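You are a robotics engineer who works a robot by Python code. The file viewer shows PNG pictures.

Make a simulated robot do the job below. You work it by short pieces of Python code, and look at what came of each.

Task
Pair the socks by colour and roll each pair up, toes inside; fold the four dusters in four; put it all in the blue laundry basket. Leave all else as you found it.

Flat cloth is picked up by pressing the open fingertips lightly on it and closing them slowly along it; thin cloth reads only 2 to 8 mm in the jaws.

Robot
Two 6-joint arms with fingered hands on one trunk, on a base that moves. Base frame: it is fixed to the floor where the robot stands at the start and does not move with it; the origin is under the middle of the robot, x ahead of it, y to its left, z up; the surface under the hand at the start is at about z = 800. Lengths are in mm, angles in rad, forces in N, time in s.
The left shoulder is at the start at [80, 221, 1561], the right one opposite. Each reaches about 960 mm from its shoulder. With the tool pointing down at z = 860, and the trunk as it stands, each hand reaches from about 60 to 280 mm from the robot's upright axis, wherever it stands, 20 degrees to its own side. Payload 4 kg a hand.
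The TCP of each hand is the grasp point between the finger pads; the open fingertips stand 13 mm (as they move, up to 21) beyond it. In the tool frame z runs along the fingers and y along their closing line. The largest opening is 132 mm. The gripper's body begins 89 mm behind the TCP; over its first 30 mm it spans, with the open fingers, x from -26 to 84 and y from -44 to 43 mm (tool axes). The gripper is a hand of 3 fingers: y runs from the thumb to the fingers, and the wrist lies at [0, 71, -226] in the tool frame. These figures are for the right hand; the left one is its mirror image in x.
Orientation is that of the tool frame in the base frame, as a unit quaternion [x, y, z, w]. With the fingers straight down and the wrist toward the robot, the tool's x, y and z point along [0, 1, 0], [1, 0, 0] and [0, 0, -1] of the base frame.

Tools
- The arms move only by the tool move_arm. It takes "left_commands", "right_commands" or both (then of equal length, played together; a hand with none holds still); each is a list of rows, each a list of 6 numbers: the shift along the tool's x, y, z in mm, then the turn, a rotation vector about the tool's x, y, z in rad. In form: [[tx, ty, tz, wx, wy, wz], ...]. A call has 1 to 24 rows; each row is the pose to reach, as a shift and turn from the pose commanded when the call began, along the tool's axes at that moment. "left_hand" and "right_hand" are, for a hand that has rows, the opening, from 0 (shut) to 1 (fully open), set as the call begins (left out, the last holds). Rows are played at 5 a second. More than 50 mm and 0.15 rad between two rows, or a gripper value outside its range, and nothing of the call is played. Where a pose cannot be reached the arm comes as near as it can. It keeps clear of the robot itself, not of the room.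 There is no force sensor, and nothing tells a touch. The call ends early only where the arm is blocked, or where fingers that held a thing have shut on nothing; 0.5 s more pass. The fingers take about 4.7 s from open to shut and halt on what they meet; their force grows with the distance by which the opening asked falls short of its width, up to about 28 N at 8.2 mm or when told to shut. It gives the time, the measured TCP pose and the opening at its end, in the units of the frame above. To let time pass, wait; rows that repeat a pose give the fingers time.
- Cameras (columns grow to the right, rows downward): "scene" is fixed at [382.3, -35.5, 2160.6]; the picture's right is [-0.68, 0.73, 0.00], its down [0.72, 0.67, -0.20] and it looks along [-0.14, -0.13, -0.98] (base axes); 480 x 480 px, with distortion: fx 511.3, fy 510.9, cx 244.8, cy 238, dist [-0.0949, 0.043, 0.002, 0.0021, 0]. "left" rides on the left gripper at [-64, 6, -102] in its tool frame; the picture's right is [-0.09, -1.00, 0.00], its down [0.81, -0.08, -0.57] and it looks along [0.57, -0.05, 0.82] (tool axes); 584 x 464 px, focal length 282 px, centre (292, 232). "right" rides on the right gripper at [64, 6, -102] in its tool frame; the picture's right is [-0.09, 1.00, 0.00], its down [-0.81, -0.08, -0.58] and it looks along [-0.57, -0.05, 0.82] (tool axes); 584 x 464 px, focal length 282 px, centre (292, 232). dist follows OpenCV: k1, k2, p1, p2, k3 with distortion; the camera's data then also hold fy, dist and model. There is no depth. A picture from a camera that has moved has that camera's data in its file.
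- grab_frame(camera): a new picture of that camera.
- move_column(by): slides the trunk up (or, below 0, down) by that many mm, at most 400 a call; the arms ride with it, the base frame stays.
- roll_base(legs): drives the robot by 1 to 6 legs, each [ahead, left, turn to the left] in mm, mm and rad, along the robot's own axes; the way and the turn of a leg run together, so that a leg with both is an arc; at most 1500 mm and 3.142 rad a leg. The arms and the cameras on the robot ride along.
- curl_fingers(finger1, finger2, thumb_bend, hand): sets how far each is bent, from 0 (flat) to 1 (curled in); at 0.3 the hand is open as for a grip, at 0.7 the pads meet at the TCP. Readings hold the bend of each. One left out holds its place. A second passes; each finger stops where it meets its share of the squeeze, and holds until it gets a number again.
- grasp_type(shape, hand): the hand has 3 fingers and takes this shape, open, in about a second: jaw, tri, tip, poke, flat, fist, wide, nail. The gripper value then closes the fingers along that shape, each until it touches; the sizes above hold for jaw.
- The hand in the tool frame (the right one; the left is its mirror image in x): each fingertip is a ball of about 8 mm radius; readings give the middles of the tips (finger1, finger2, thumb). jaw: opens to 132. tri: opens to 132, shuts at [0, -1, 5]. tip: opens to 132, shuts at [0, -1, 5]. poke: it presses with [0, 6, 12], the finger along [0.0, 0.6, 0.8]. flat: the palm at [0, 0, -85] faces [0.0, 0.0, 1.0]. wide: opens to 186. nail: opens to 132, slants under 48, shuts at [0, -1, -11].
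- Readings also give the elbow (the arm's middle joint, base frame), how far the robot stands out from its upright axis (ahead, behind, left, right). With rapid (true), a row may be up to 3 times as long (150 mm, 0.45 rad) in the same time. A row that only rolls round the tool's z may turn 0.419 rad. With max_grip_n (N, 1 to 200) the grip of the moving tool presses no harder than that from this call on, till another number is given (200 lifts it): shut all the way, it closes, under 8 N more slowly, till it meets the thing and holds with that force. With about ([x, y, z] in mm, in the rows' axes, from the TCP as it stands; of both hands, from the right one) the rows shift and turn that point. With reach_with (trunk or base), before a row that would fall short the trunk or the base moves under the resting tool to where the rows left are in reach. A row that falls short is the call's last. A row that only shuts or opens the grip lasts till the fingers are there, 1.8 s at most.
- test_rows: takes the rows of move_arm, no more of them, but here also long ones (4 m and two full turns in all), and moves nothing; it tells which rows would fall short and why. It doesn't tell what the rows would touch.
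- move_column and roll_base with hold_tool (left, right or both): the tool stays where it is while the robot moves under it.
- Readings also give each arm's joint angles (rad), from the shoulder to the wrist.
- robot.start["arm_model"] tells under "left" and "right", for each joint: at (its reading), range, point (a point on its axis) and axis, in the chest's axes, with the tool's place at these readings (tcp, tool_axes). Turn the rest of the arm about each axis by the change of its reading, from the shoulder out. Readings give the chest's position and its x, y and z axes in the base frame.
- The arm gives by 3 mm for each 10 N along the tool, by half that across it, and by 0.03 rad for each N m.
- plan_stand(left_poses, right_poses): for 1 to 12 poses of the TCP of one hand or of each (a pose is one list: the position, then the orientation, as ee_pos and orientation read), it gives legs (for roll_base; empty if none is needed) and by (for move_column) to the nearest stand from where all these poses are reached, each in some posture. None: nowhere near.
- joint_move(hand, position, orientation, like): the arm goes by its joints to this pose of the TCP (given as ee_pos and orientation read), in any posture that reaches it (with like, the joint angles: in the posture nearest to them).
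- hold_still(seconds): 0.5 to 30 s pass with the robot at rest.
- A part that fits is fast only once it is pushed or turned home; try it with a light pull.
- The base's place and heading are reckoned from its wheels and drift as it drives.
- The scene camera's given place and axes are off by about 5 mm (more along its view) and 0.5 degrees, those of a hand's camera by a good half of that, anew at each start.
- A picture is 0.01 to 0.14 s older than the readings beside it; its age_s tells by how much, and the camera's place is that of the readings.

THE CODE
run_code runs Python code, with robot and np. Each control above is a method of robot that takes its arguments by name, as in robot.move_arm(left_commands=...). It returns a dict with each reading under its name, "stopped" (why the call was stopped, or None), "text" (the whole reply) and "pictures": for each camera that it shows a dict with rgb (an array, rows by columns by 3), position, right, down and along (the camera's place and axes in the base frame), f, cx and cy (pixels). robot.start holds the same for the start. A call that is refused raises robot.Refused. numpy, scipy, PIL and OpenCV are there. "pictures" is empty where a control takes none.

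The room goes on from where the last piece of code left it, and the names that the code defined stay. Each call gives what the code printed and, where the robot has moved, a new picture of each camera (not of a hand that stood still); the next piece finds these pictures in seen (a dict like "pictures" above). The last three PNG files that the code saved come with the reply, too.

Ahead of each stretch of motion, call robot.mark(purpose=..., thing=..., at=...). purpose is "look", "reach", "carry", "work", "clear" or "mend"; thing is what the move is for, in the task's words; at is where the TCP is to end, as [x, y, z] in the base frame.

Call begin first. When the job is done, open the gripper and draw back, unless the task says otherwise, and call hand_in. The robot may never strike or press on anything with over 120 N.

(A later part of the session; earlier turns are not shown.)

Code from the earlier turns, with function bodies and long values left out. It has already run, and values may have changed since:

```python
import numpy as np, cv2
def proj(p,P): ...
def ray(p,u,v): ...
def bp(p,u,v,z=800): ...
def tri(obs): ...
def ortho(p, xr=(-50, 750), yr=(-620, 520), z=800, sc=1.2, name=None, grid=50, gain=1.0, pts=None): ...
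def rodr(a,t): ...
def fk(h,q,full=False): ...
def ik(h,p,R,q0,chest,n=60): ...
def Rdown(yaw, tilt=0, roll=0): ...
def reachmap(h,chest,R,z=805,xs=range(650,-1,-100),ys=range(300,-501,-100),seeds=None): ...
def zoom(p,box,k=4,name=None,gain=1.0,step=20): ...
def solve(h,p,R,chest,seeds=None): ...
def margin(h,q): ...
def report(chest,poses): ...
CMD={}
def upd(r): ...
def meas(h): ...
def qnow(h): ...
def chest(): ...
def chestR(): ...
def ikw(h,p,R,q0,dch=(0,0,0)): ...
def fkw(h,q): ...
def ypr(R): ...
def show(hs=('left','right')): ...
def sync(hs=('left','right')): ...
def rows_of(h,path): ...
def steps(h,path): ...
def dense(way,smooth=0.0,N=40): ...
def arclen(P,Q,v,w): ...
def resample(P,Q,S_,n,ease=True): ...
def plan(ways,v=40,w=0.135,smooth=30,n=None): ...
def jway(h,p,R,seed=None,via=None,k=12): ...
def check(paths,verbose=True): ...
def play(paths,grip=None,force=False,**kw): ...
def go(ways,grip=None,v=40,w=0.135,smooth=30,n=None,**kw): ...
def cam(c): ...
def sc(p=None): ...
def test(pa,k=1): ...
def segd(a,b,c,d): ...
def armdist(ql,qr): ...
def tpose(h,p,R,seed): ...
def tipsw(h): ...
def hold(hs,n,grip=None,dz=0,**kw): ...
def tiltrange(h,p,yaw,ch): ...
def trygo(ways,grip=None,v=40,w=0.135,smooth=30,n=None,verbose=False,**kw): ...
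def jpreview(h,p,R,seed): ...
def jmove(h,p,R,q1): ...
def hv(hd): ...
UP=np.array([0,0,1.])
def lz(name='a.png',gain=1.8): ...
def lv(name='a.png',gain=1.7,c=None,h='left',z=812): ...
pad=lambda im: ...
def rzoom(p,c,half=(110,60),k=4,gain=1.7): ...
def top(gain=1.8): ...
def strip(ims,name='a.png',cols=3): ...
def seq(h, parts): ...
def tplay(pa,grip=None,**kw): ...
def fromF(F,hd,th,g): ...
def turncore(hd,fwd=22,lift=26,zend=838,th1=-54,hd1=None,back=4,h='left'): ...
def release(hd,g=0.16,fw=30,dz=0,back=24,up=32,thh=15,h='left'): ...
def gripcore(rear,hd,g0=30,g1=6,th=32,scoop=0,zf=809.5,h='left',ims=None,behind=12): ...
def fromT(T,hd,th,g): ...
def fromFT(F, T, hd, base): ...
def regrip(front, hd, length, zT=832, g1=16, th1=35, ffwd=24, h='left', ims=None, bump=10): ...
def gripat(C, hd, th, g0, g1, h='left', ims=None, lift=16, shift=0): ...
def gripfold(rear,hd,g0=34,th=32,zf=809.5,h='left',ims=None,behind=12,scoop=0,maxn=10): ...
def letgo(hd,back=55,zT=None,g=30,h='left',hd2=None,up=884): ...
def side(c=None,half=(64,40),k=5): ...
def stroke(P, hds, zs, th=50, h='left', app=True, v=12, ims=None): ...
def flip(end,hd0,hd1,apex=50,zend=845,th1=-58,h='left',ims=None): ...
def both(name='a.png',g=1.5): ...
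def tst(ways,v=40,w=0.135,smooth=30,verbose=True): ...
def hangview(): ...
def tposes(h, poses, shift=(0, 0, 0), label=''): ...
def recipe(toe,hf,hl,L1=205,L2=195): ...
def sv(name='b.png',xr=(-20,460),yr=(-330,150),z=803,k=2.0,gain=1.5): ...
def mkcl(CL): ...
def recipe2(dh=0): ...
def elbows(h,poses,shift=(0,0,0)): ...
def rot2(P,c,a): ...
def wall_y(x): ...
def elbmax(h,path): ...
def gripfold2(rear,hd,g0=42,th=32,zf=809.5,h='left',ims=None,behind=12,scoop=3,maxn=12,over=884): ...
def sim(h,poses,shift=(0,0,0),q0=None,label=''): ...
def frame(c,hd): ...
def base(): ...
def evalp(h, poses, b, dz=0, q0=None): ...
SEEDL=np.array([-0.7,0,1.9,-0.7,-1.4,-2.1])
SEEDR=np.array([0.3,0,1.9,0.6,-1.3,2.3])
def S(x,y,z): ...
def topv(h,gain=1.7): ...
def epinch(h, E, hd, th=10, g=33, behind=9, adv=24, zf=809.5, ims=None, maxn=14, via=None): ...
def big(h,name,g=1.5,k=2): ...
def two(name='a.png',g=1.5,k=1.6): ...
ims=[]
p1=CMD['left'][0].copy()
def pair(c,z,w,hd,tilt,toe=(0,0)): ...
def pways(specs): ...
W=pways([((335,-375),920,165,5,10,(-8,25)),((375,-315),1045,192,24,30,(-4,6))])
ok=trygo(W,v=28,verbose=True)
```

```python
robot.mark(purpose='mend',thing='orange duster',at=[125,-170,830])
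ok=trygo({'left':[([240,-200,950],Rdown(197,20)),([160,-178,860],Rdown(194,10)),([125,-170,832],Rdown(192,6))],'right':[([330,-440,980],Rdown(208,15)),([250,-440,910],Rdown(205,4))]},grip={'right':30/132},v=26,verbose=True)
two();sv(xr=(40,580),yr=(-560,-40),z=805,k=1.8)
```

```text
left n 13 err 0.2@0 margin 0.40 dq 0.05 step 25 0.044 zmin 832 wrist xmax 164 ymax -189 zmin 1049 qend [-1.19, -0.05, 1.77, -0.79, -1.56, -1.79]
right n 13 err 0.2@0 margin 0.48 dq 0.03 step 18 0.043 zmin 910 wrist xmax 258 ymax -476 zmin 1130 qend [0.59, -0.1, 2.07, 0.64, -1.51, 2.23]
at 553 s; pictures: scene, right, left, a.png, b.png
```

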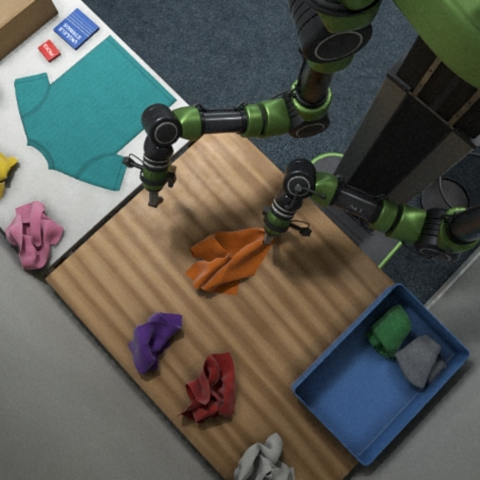

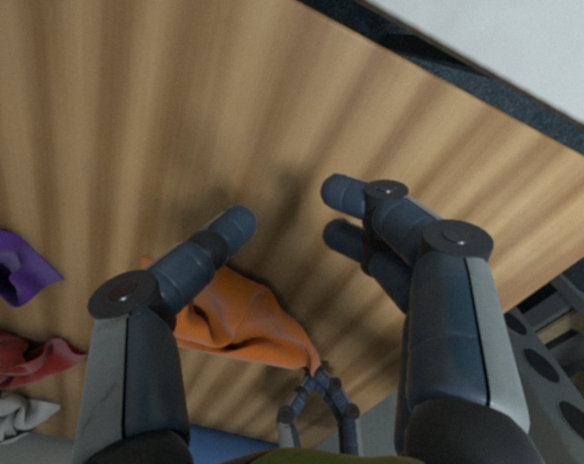

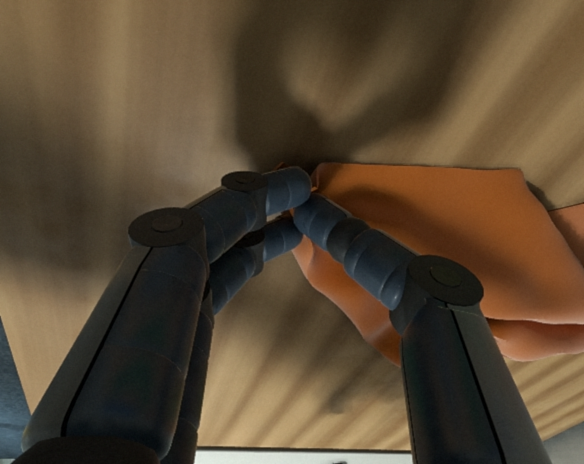

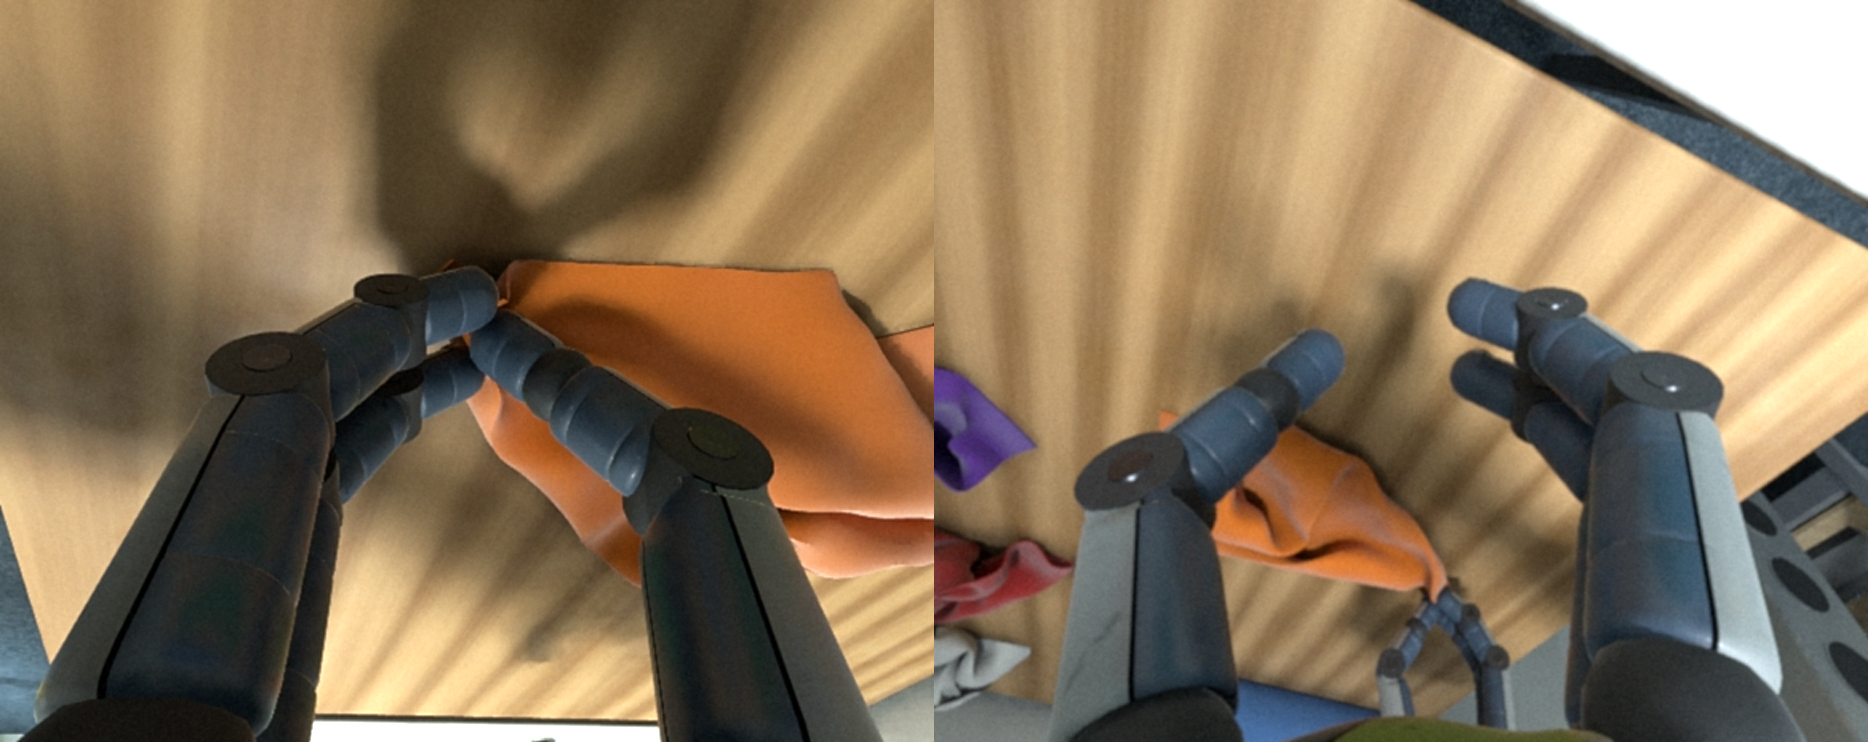

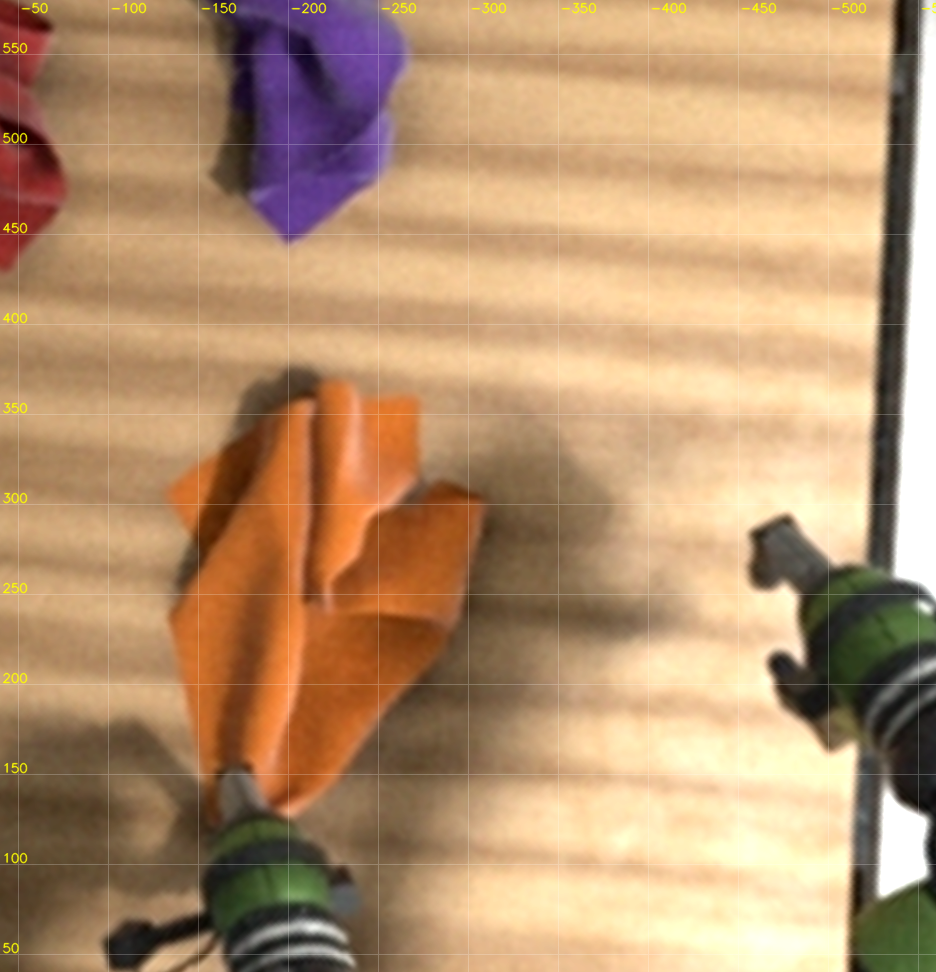

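```python
robot.mark(purpose='reach',thing='orange duster',at=[280,-305,872])
ok=trygo({'right':[([280,-305,872],Rdown(256,0))]},v=30,verbose=True)
lv('a.png',h='right',z=803,gain=1.5);big('right','c.png')
```

```text
right n 8 err 0.2@7 margin 0.23 dq 0.07 step 20 0.127 zmin 872 wrist xmax 263 ymax -374 zmin 1098 qend [0.22, -0.01, 1.86, 0.72, -1.77, 1.78]
at 556 s; pictures: scene, right, a.png, c.png
```

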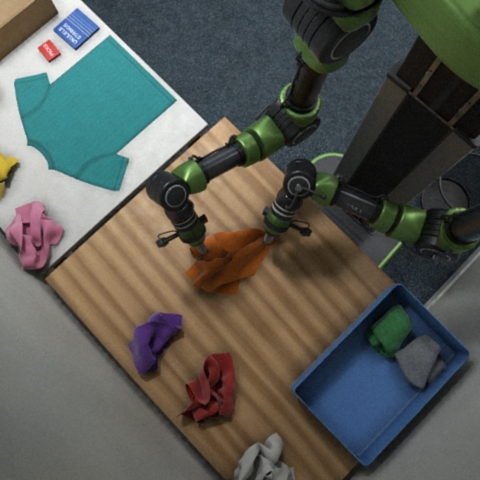

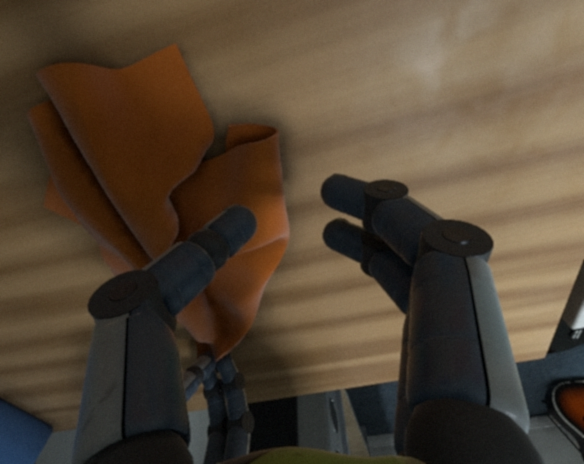

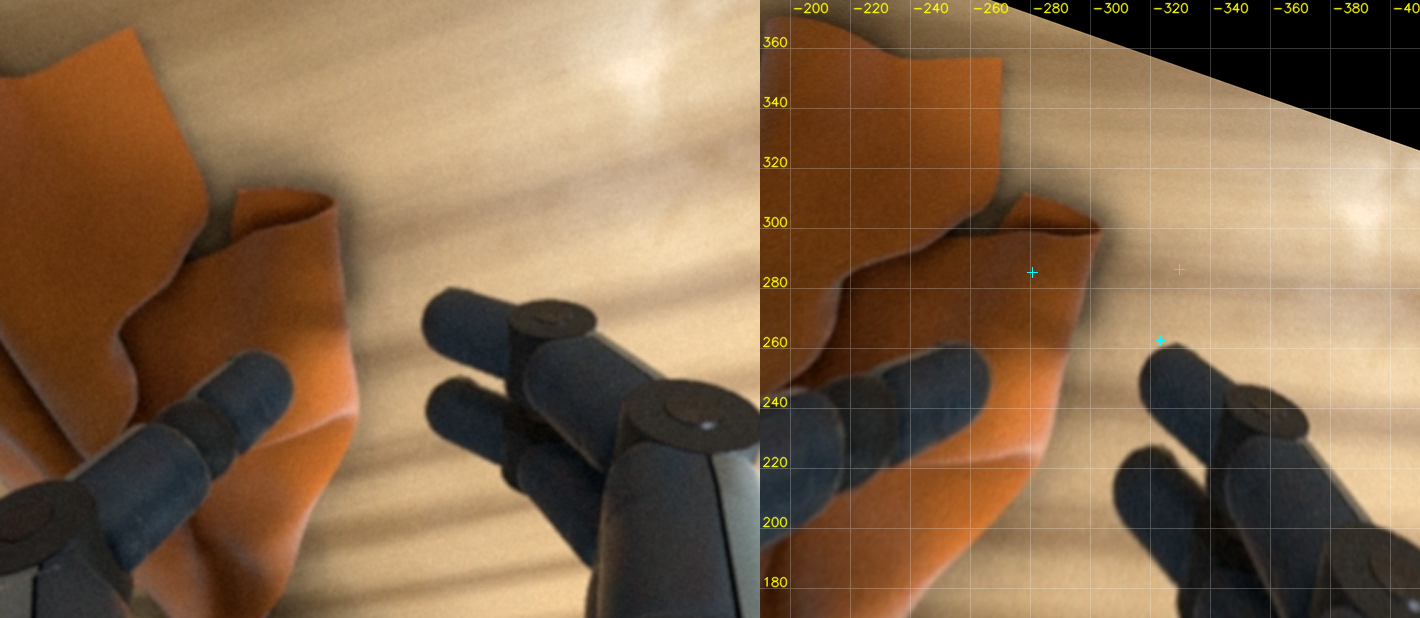

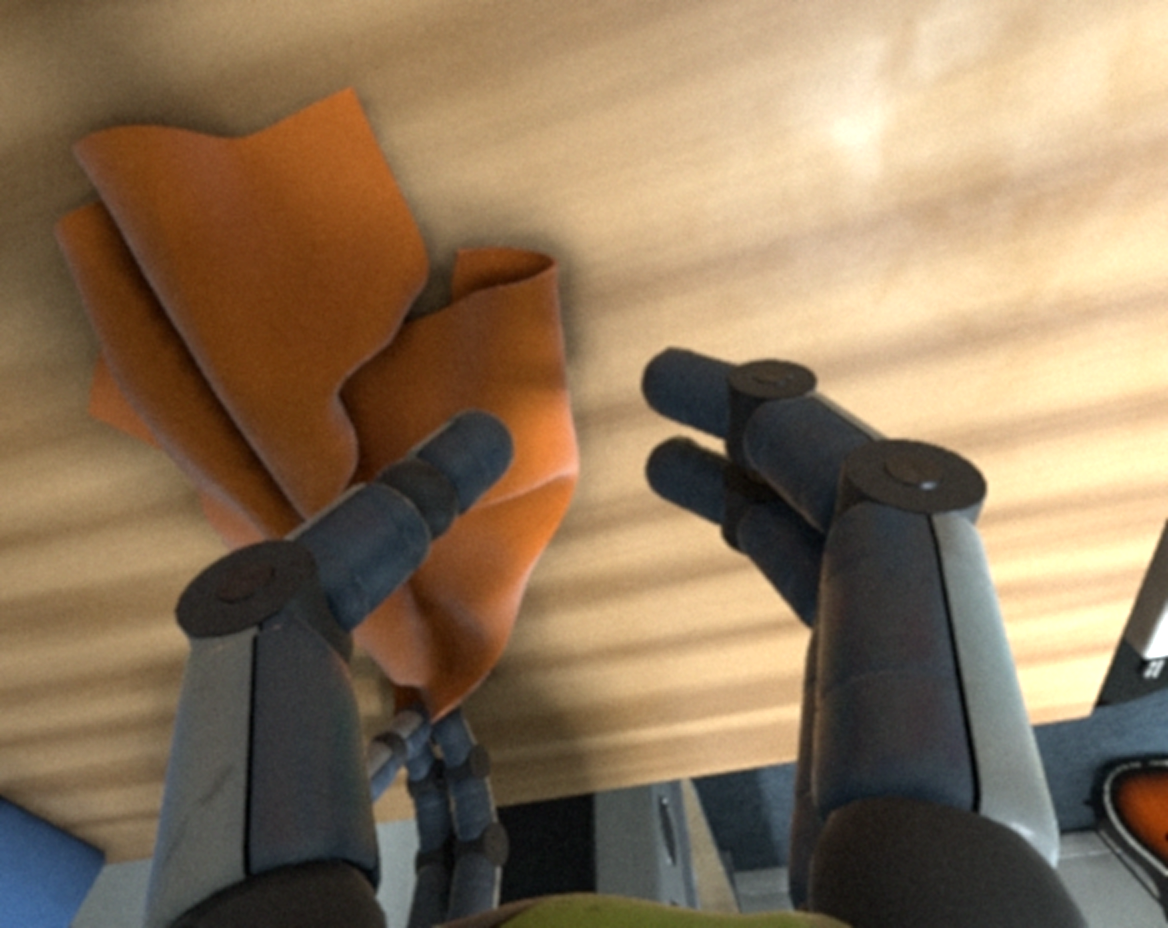

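```python
def pinch_rows(E,hd,g,out,inside=2,adv=None,z=808.5,th=0):
    # hd: heading along which the hand's yaw is hd+180 ; out='F': fingers at edge point E, 'T': thumb at edge point E
    H=hv(hd);n=int(np.ceil((g-3)/5.6));adv=(g-3)/2 if adv is None else adv
    if out=='F':
        A=np.r_[E,z]+inside*H;return fromF(A,hd,th,g),[fromF(A+adv*H*(i+1)/n,hd,th,g+(3-g)*(i+1)/n) for i in range(n)]
    A=np.r_[E,z]-inside*H;return fromT(A,hd,th,g),[fromT(A-adv*H*(i+1)/n,hd,th,g+(3-g)*(i+1)/n) for i in range(n)]
(p0,R0),rows=pinch_rows([357,-241],20,31,'T',inside=1)
robot.mark(purpose='mend',thing='orange duster',at=p0.tolist())
pl0=CMD['left'][0].copy()
prR=plan({'right':[(p0+UP*45,R0),(p0+UP*20,R0),(p0,R0)]},22,0.14,12)['right'];n=len(prR)
plL=[(pl0+np.array([0,0,-6 if i<5 else -6+12*(i-4)],float),Rdown(192,6)) for i in range(n)]
print(n,plL[-1][0])
ims=[]
ok=tplay({'right':prR,'left':plL},{'left':30/132,'right':31/132});ims.append(topv('right'))
ok=ok and tplay({'right':rows},{'right':0},max_grip_n=20);ims.append(topv('right'));show(['right'])
p1=CMD['right'][0].copy()
ok=ok and trygo({'right':[(p1+[6,-10,22],Rdown(200,0))]},v=14)
ims.append(topv('right'));strip(ims,'a.png',3);sv(xr=(40,580),yr=(-560,-40),z=805,k=1.8)
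```

```text
10 [ 125. -170.  886.]
t 561.8 stopped None chest [-178.5, -72.6, 1411.4]
right [ 333.9 -249.2  815.9] [-1.6e+02  4.0e-01  1.0e-01] cmd [ 333.  -249.7  812.5] gap 0.0 q [-0.06, -0.04, 1.74, 0.22, -1.03, 2.8] tips [[11.7, 2.3, 5.1], [-12.3, 8.1, 4.9], [0.1, -6.5, 3.9]]
at 563 s; pictures: scene, right, left, a.png, b.png
```

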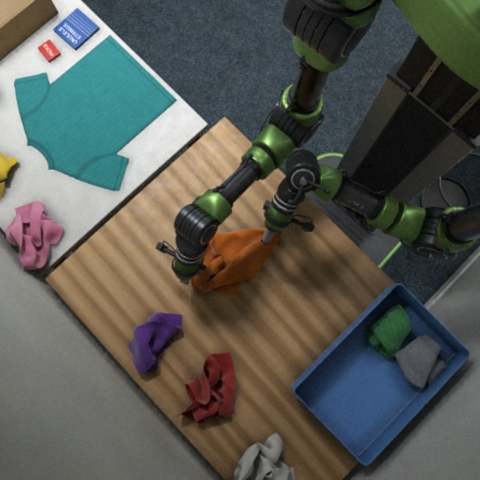

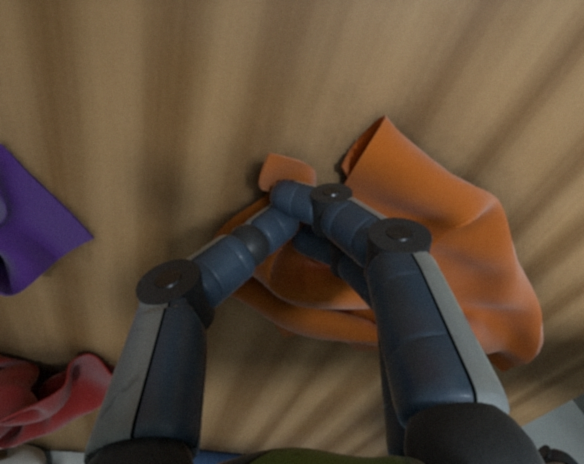

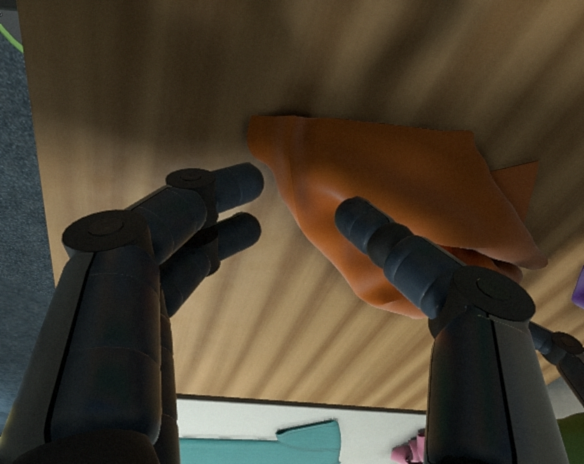

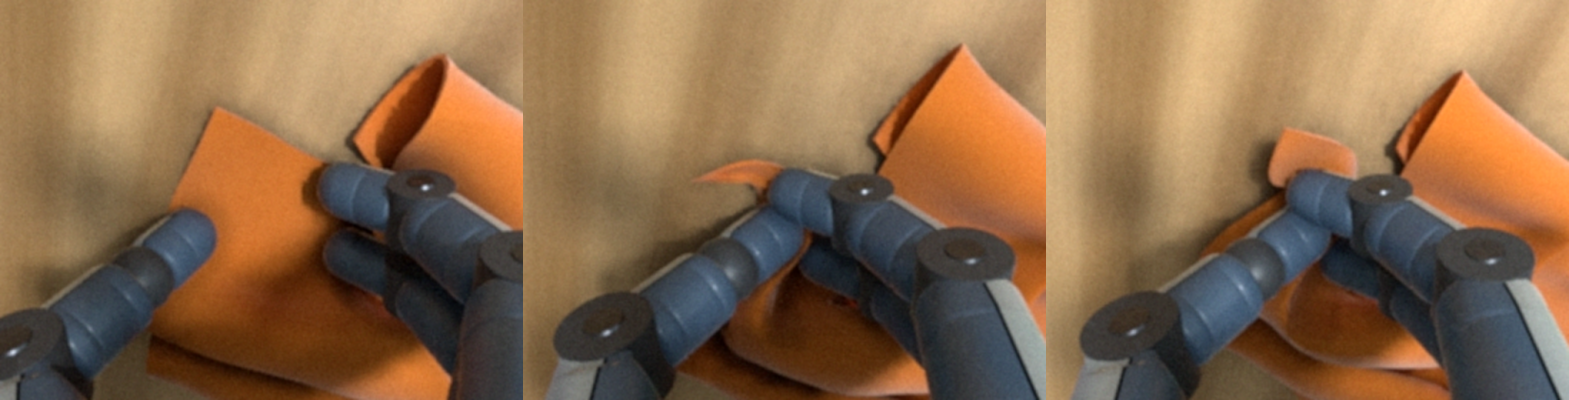

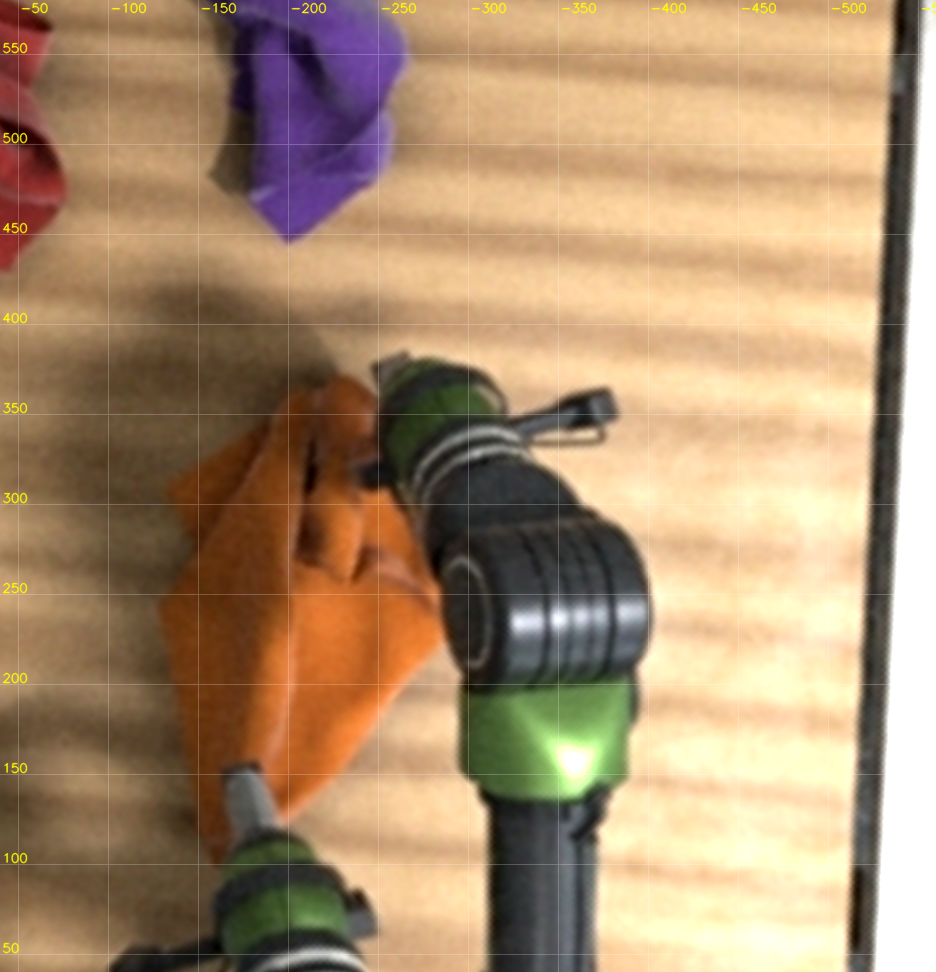

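```python
robot.mark(purpose='reach',thing='orange duster',at=[305,-165,880])
ok=trygo({'right':[([372,-375,845],Rdown(204,0))],'left':[([300,-165,882],Rdown(208,0))]},v=24,verbose=True)
lv('a.png',z=802);sv(xr=(40,580),yr=(-560,-40),z=805,k=1.8);two('c.png')
```

```text
right n 9 err 0.3@2 margin 0.26 dq 0.05 step 15 0.009 zmin 835 wrist xmax 307 ymax -293 zmin 1061 qend [0.26, 0.12, 1.64, 0.45, -1.22, 2.42]
left n 9 err 0.2@8 margin 0.35 dq 0.06 step 22 0.037 zmin 882 wrist xmax 238 ymax -191 zmin 1103 qend [-0.8, 0.29, 1.52, -0.67, -1.58, -1.94]
at 565 s; pictures: scene, right, left, a.png, b.png, c.png
```

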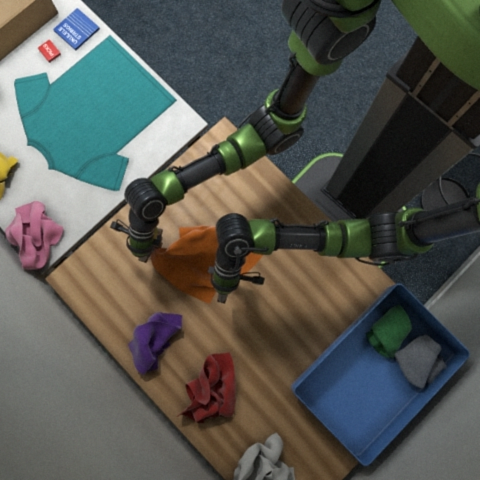

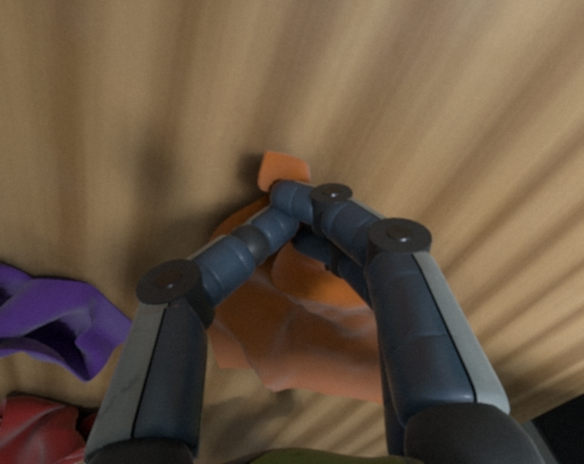

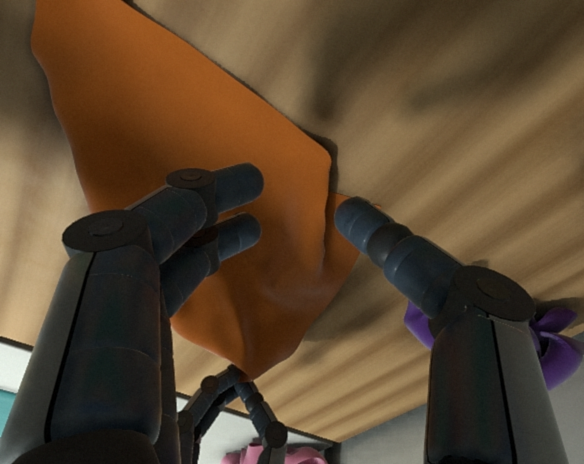

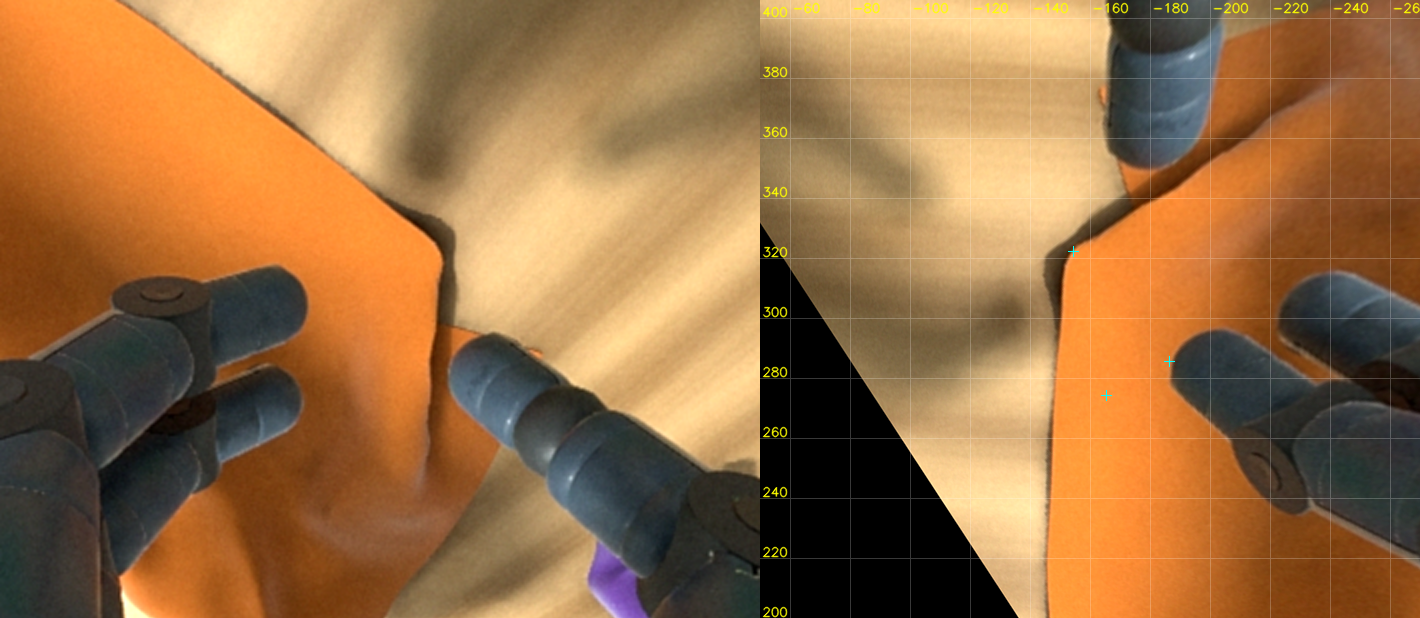

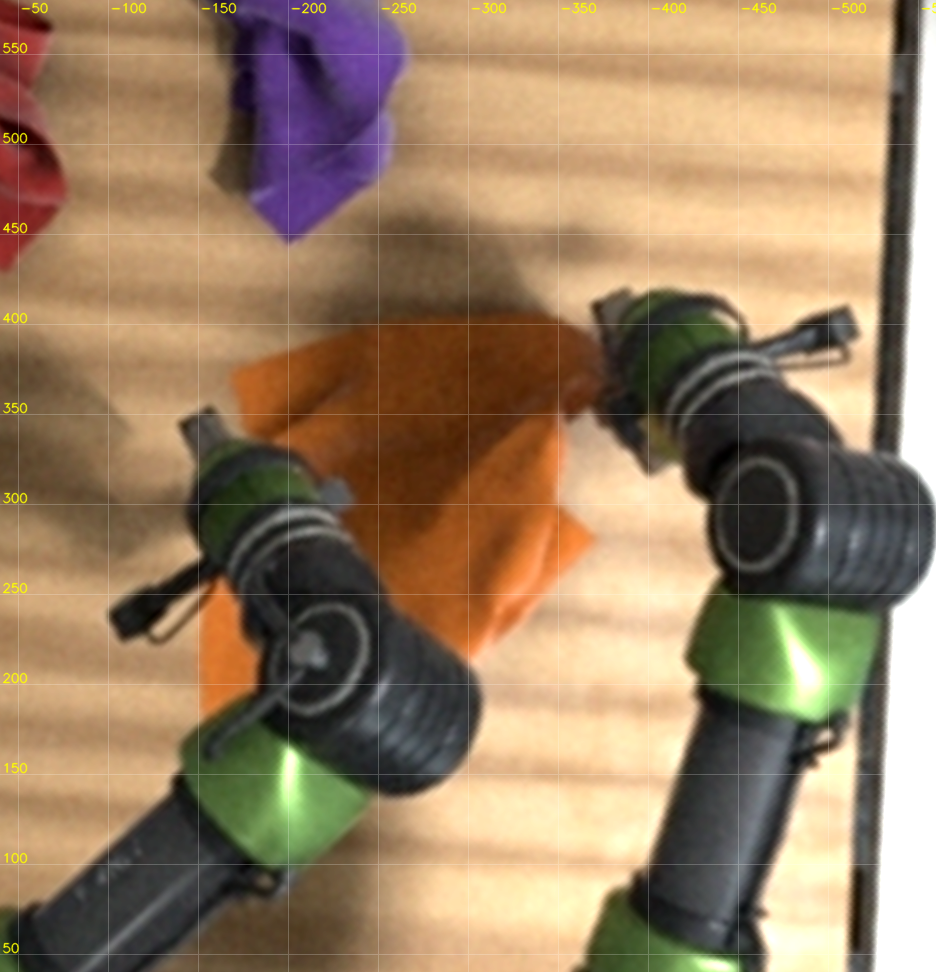

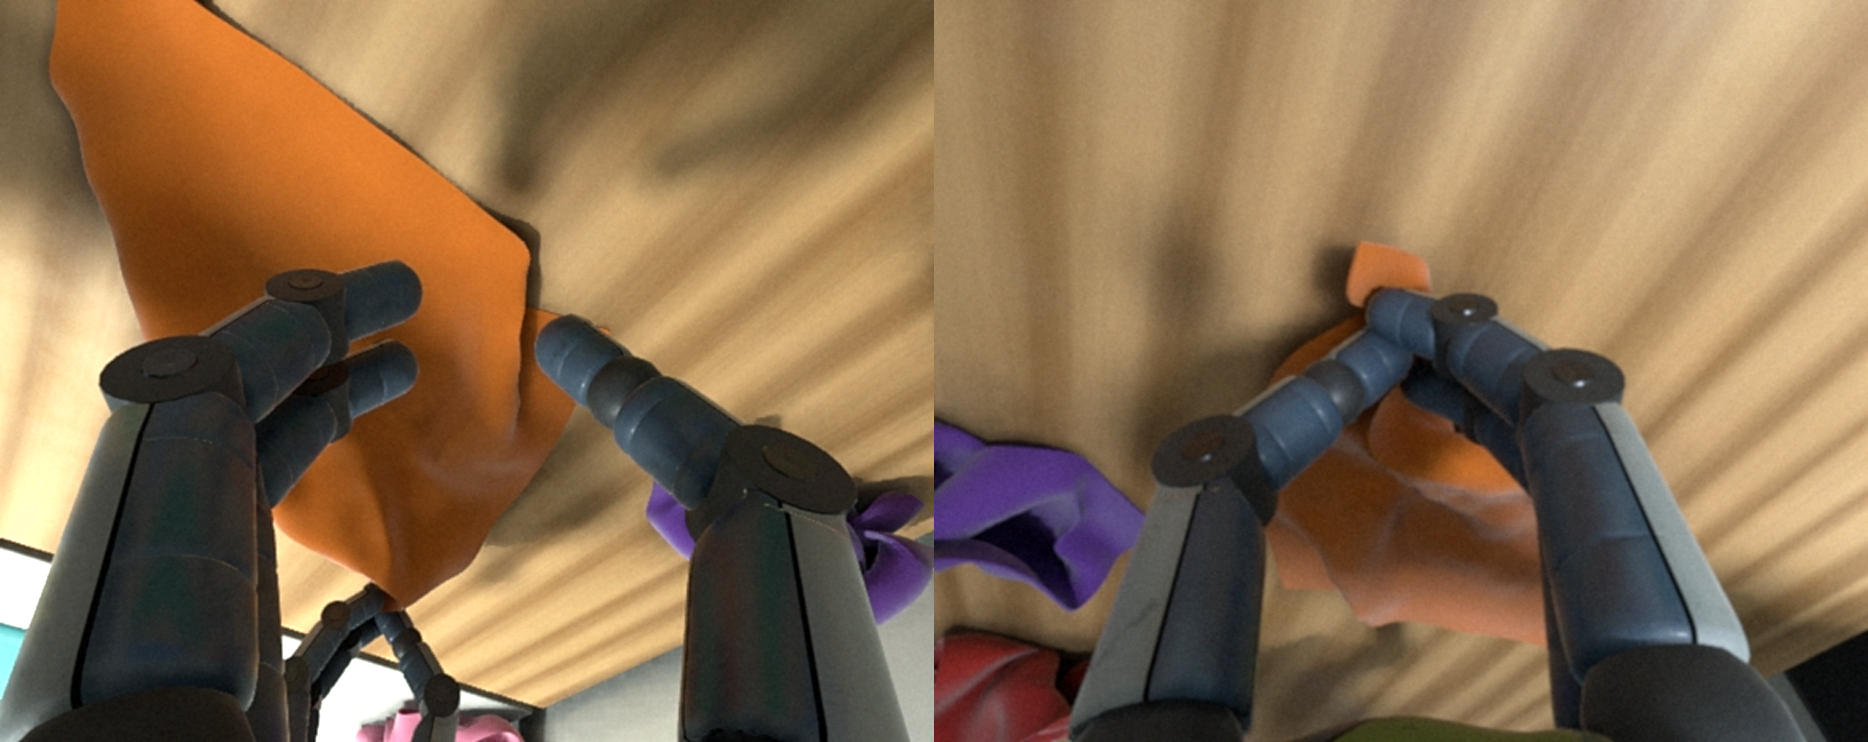

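```python
(p0,R0),rows=pinch_rows([378,-180],15,25,'T',inside=0)
robot.mark(purpose='reach',thing='orange duster',at=p0.tolist())
ims=[]
ok=trygo({'left':[(p0+UP*30+hv(15)*4,R0),(p0,R0)]},grip={'left':25/132},v=22,smooth=12);ims.append(topv('left'))
ok=ok and tplay({'left':rows},{'left':0},max_grip_n=20);ims.append(topv('left'));show(['left'])
p1=CMD['left'][0].copy()
robot.mark(purpose='work',thing='orange duster',at=[356,-190,860])
ok=ok and trygo({'left':[(p1+[0,-4,45],Rdown(198,0))],'right':[([380,-368,858],Rdown(204,0))]},v=16)
ims.append(topv('left'));strip(ims,'a.png',3);sv(xr=(40,580),yr=(-560,-40),z=805,k=1.8);two('c.png');show(['left','right'])
```

```text
t 569.9 stopped None chest [-177.4, -73.5, 1411.4]
left [ 357.9 -187.   814.8] [-165.2   -0.     0.2] cmd [ 357.2 -185.6  812.5] gap 0.0 q [-0.74, 0.4, 1.17, -0.62, -1.21, -2.02] tips [[-11.9, 0.7, 4.1], [11.5, 1.7, 4.3], [0.3, -1.2, 3.9]]
t 571.3 stopped None chest [-176.6, -73.5, 1411.4]
left [ 357.6 -189.9  857.7] [-162.    0.    0.] cmd [ 357.2 -189.6  857.5] gap 0.0 q [-0.74, 0.41, 1.28, -0.61, -1.35, -2.04] tips [[-12.3, 3.1, 5.1], [11.3, 4.1, 5.4], [0.3, -3.9, 4.0]]
right [ 379.9 -367.5  859.3] [-156.1    0.     0.3] cmd [ 380. -368.  858.] gap 0.0 q [0.24, 0.12, 1.68, 0.42, -1.24, 2.46] tips [[11.5, 0.1, 4.4], [-11.9, 6.8, 3.4], [-0.3, -4.9, 4.3]]
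at 573 s; pictures: scene, right, left, a.png, b.png, c.png
```

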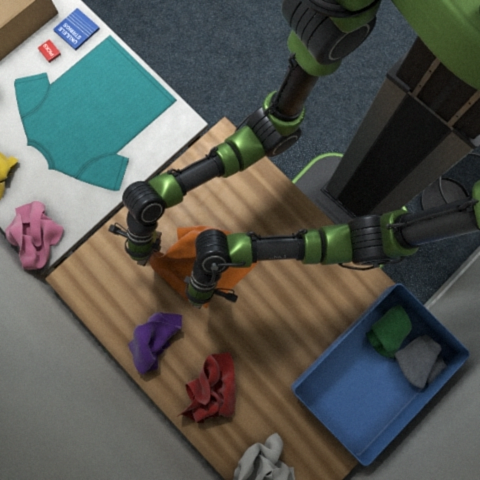

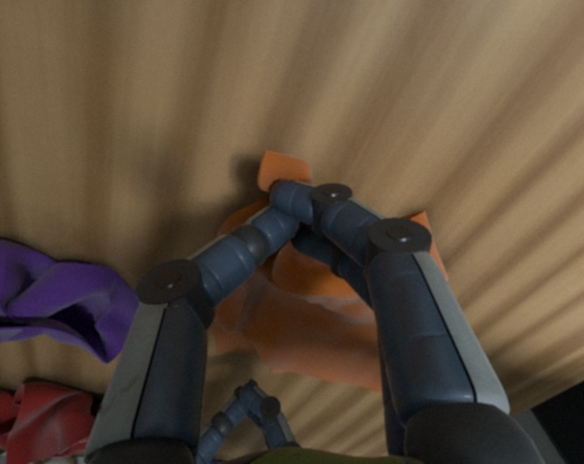

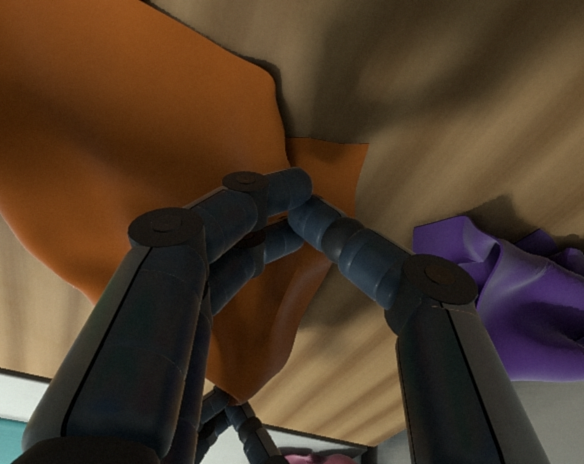

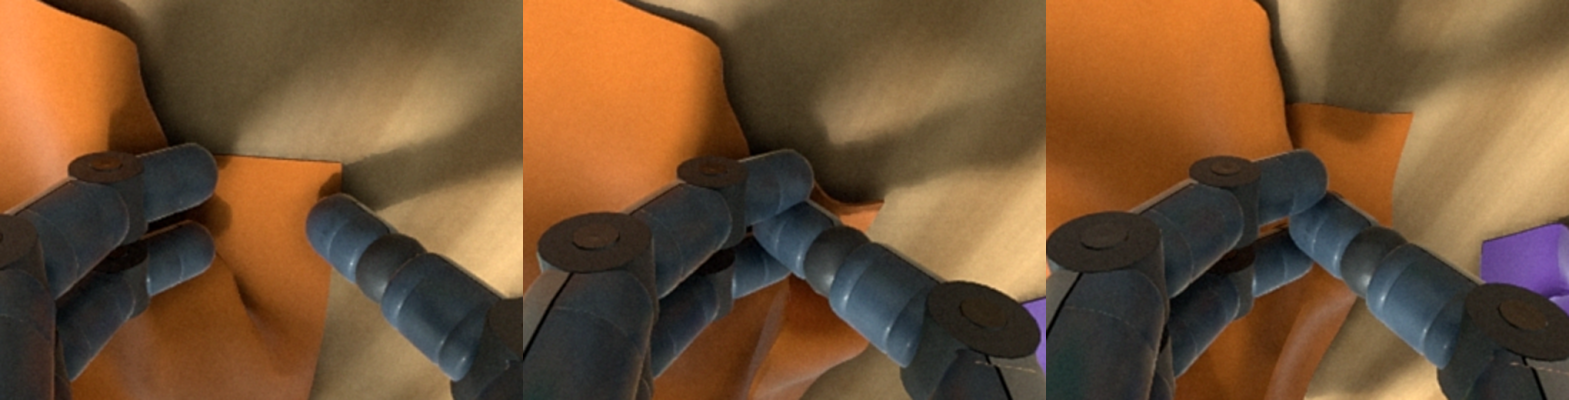

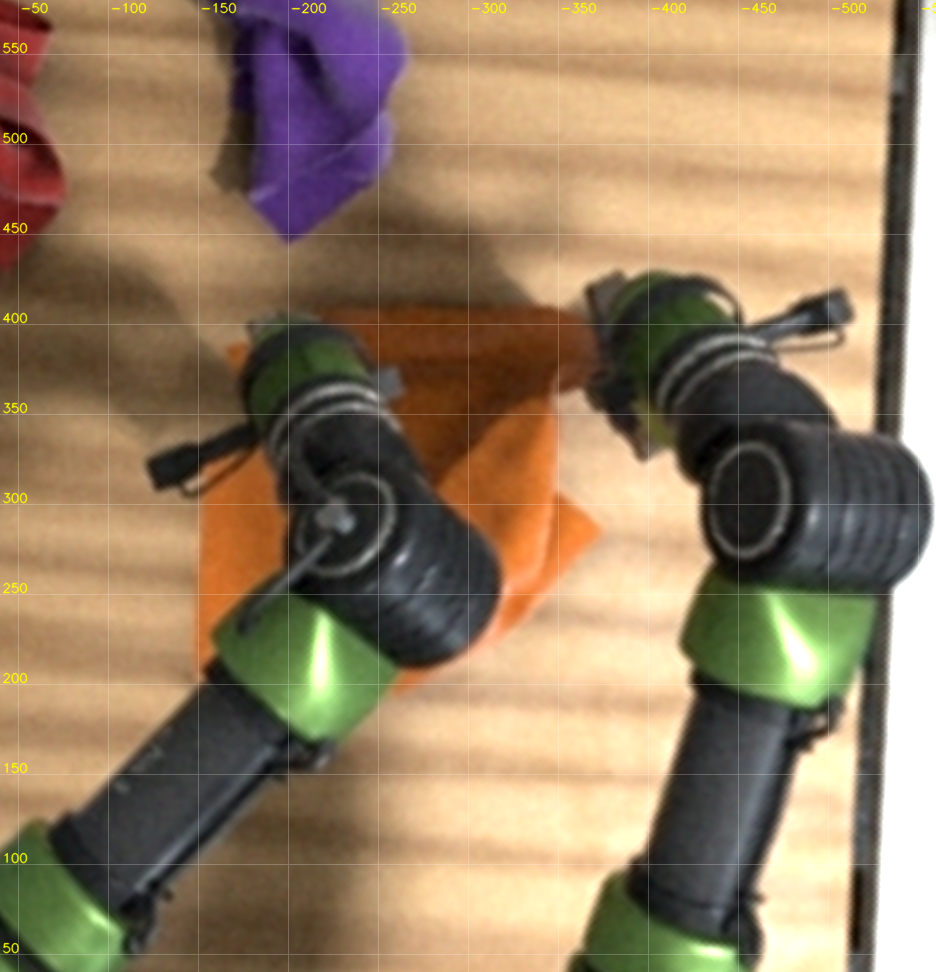

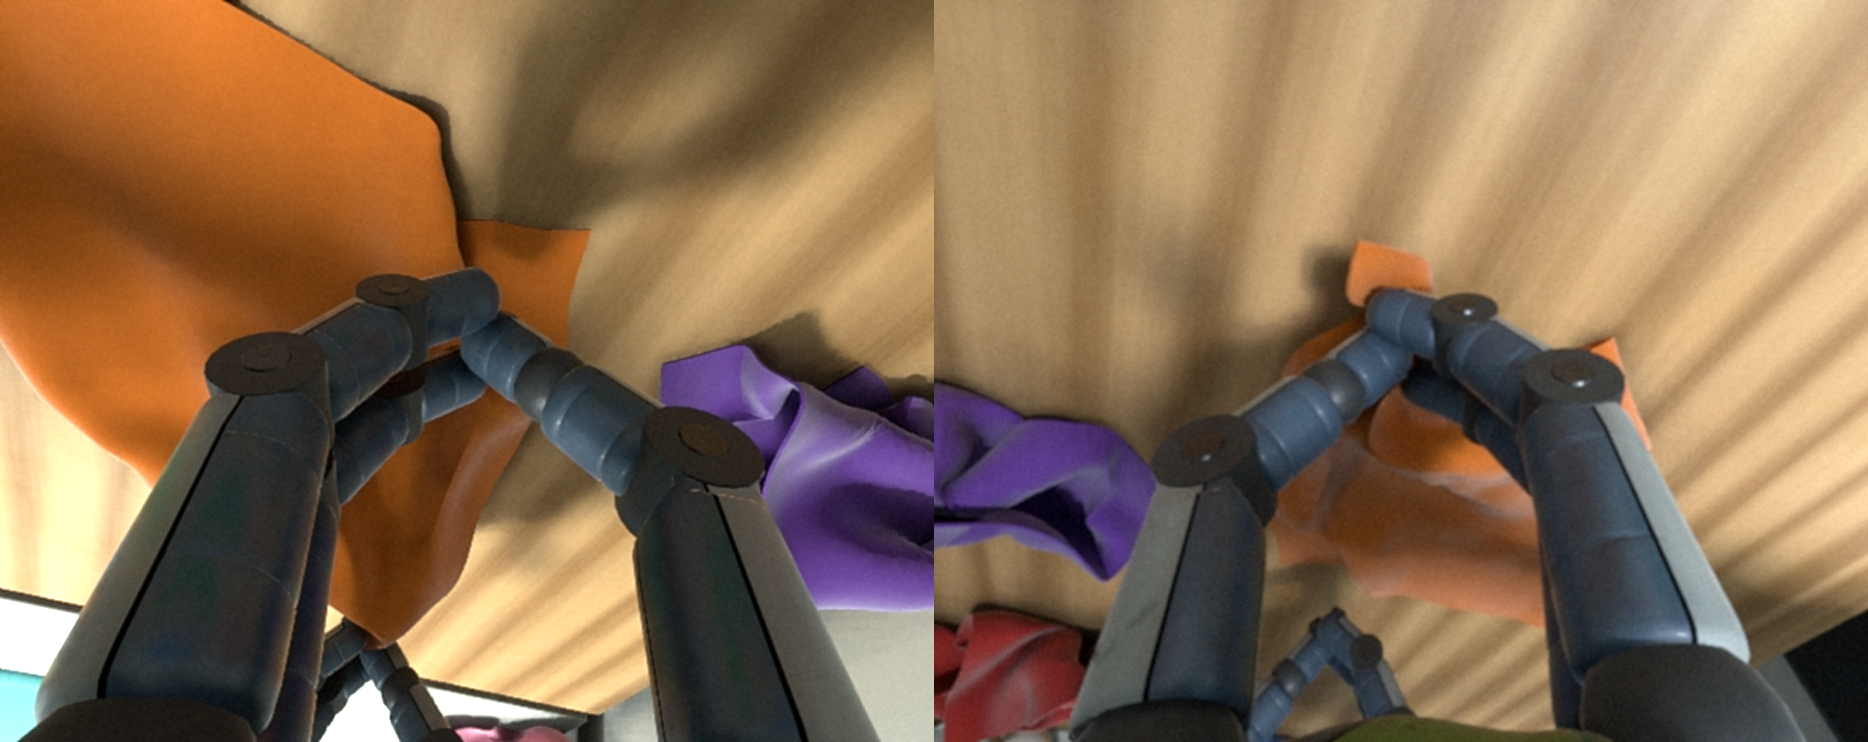

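```python
lv('a.png',z=802)
```

```text
at 574 s; pictures: a.png
```

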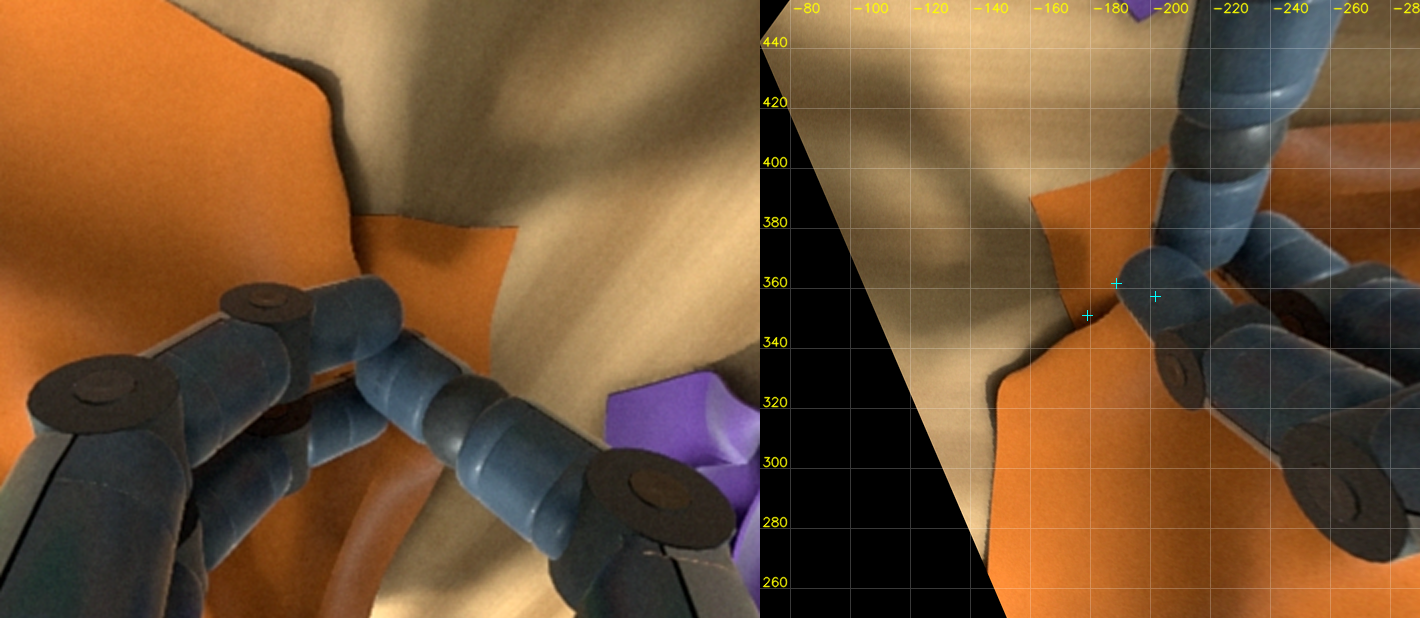

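```python
(p0,R0),rows=pinch_rows([397,-180],18,28,'T',inside=6,adv=11,z=808.3)
robot.mark(purpose='mend',thing='orange duster',at=p0.tolist())
H=hv(18);ims=[]
pa=plan({'left':[(p0+UP*22+H*16,R0),(p0+UP*5+H*13,R0),(p0+UP*3,R0),(p0,R0)]},12,0.14,4)
print(len(pa['left']))
ok=tplay(pa,{'left':28/132});ims.append(topv('left'))
ok=ok and tplay({'left':rows},{'left':0},max_grip_n=20);ims.append(topv('left'));show(['left'])
p1=CMD['left'][0].copy()
ok=ok and trygo({'left':[(p1+[0,-3,40],Rdown(198,0))]},v=16)
ims.append(topv('left'));strip(ims,'a.png',3);sv(xr=(40,580),yr=(-560,-40),z=805,k=1.8);two('c.png');show(['left','right'])
```

```text
7
t 579.0 stopped None chest [-177.5, -73.4, 1411.4]
left [ 370.7 -190.3  815.5] [-162.    -0.     0.2] cmd [ 370.8 -188.5  812.3] gap 0.0 q [-0.73, 0.45, 1.09, -0.63, -1.22, -1.97] tips [[-12.1, 6.4, 5.6], [12.2, 7.5, 4.2], [-0.2, -5.5, 5.6]]
t 580.5 stopped None chest [-176.5, -73.5, 1411.4]
left [ 371.2 -192.4  852.1] [-162.    0.    0.] cmd [ 370.8 -191.5  852.3] gap 0.0 q [-0.73, 0.44, 1.21, -0.62, -1.31, -2.04] tips [[-12.1, 6.4, 5.6], [12.2, 7.5, 4.2], [0.1, -3.9, 5.5]]
right [ 379.8 -367.6  859.1] [-1.561e+02 -1.000e-01  2.000e-01] cmd [ 380. -368.  858.] gap 0.0 q [0.24, 0.12, 1.68, 0.42, -1.24, 2.46] tips [[11.5, 0.1, 4.4], [-11.9, 6.8, 3.4], [-0.3, -4.9, 4.3]]
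at 580 s; pictures: scene, left, a.png, b.png, c.png
```

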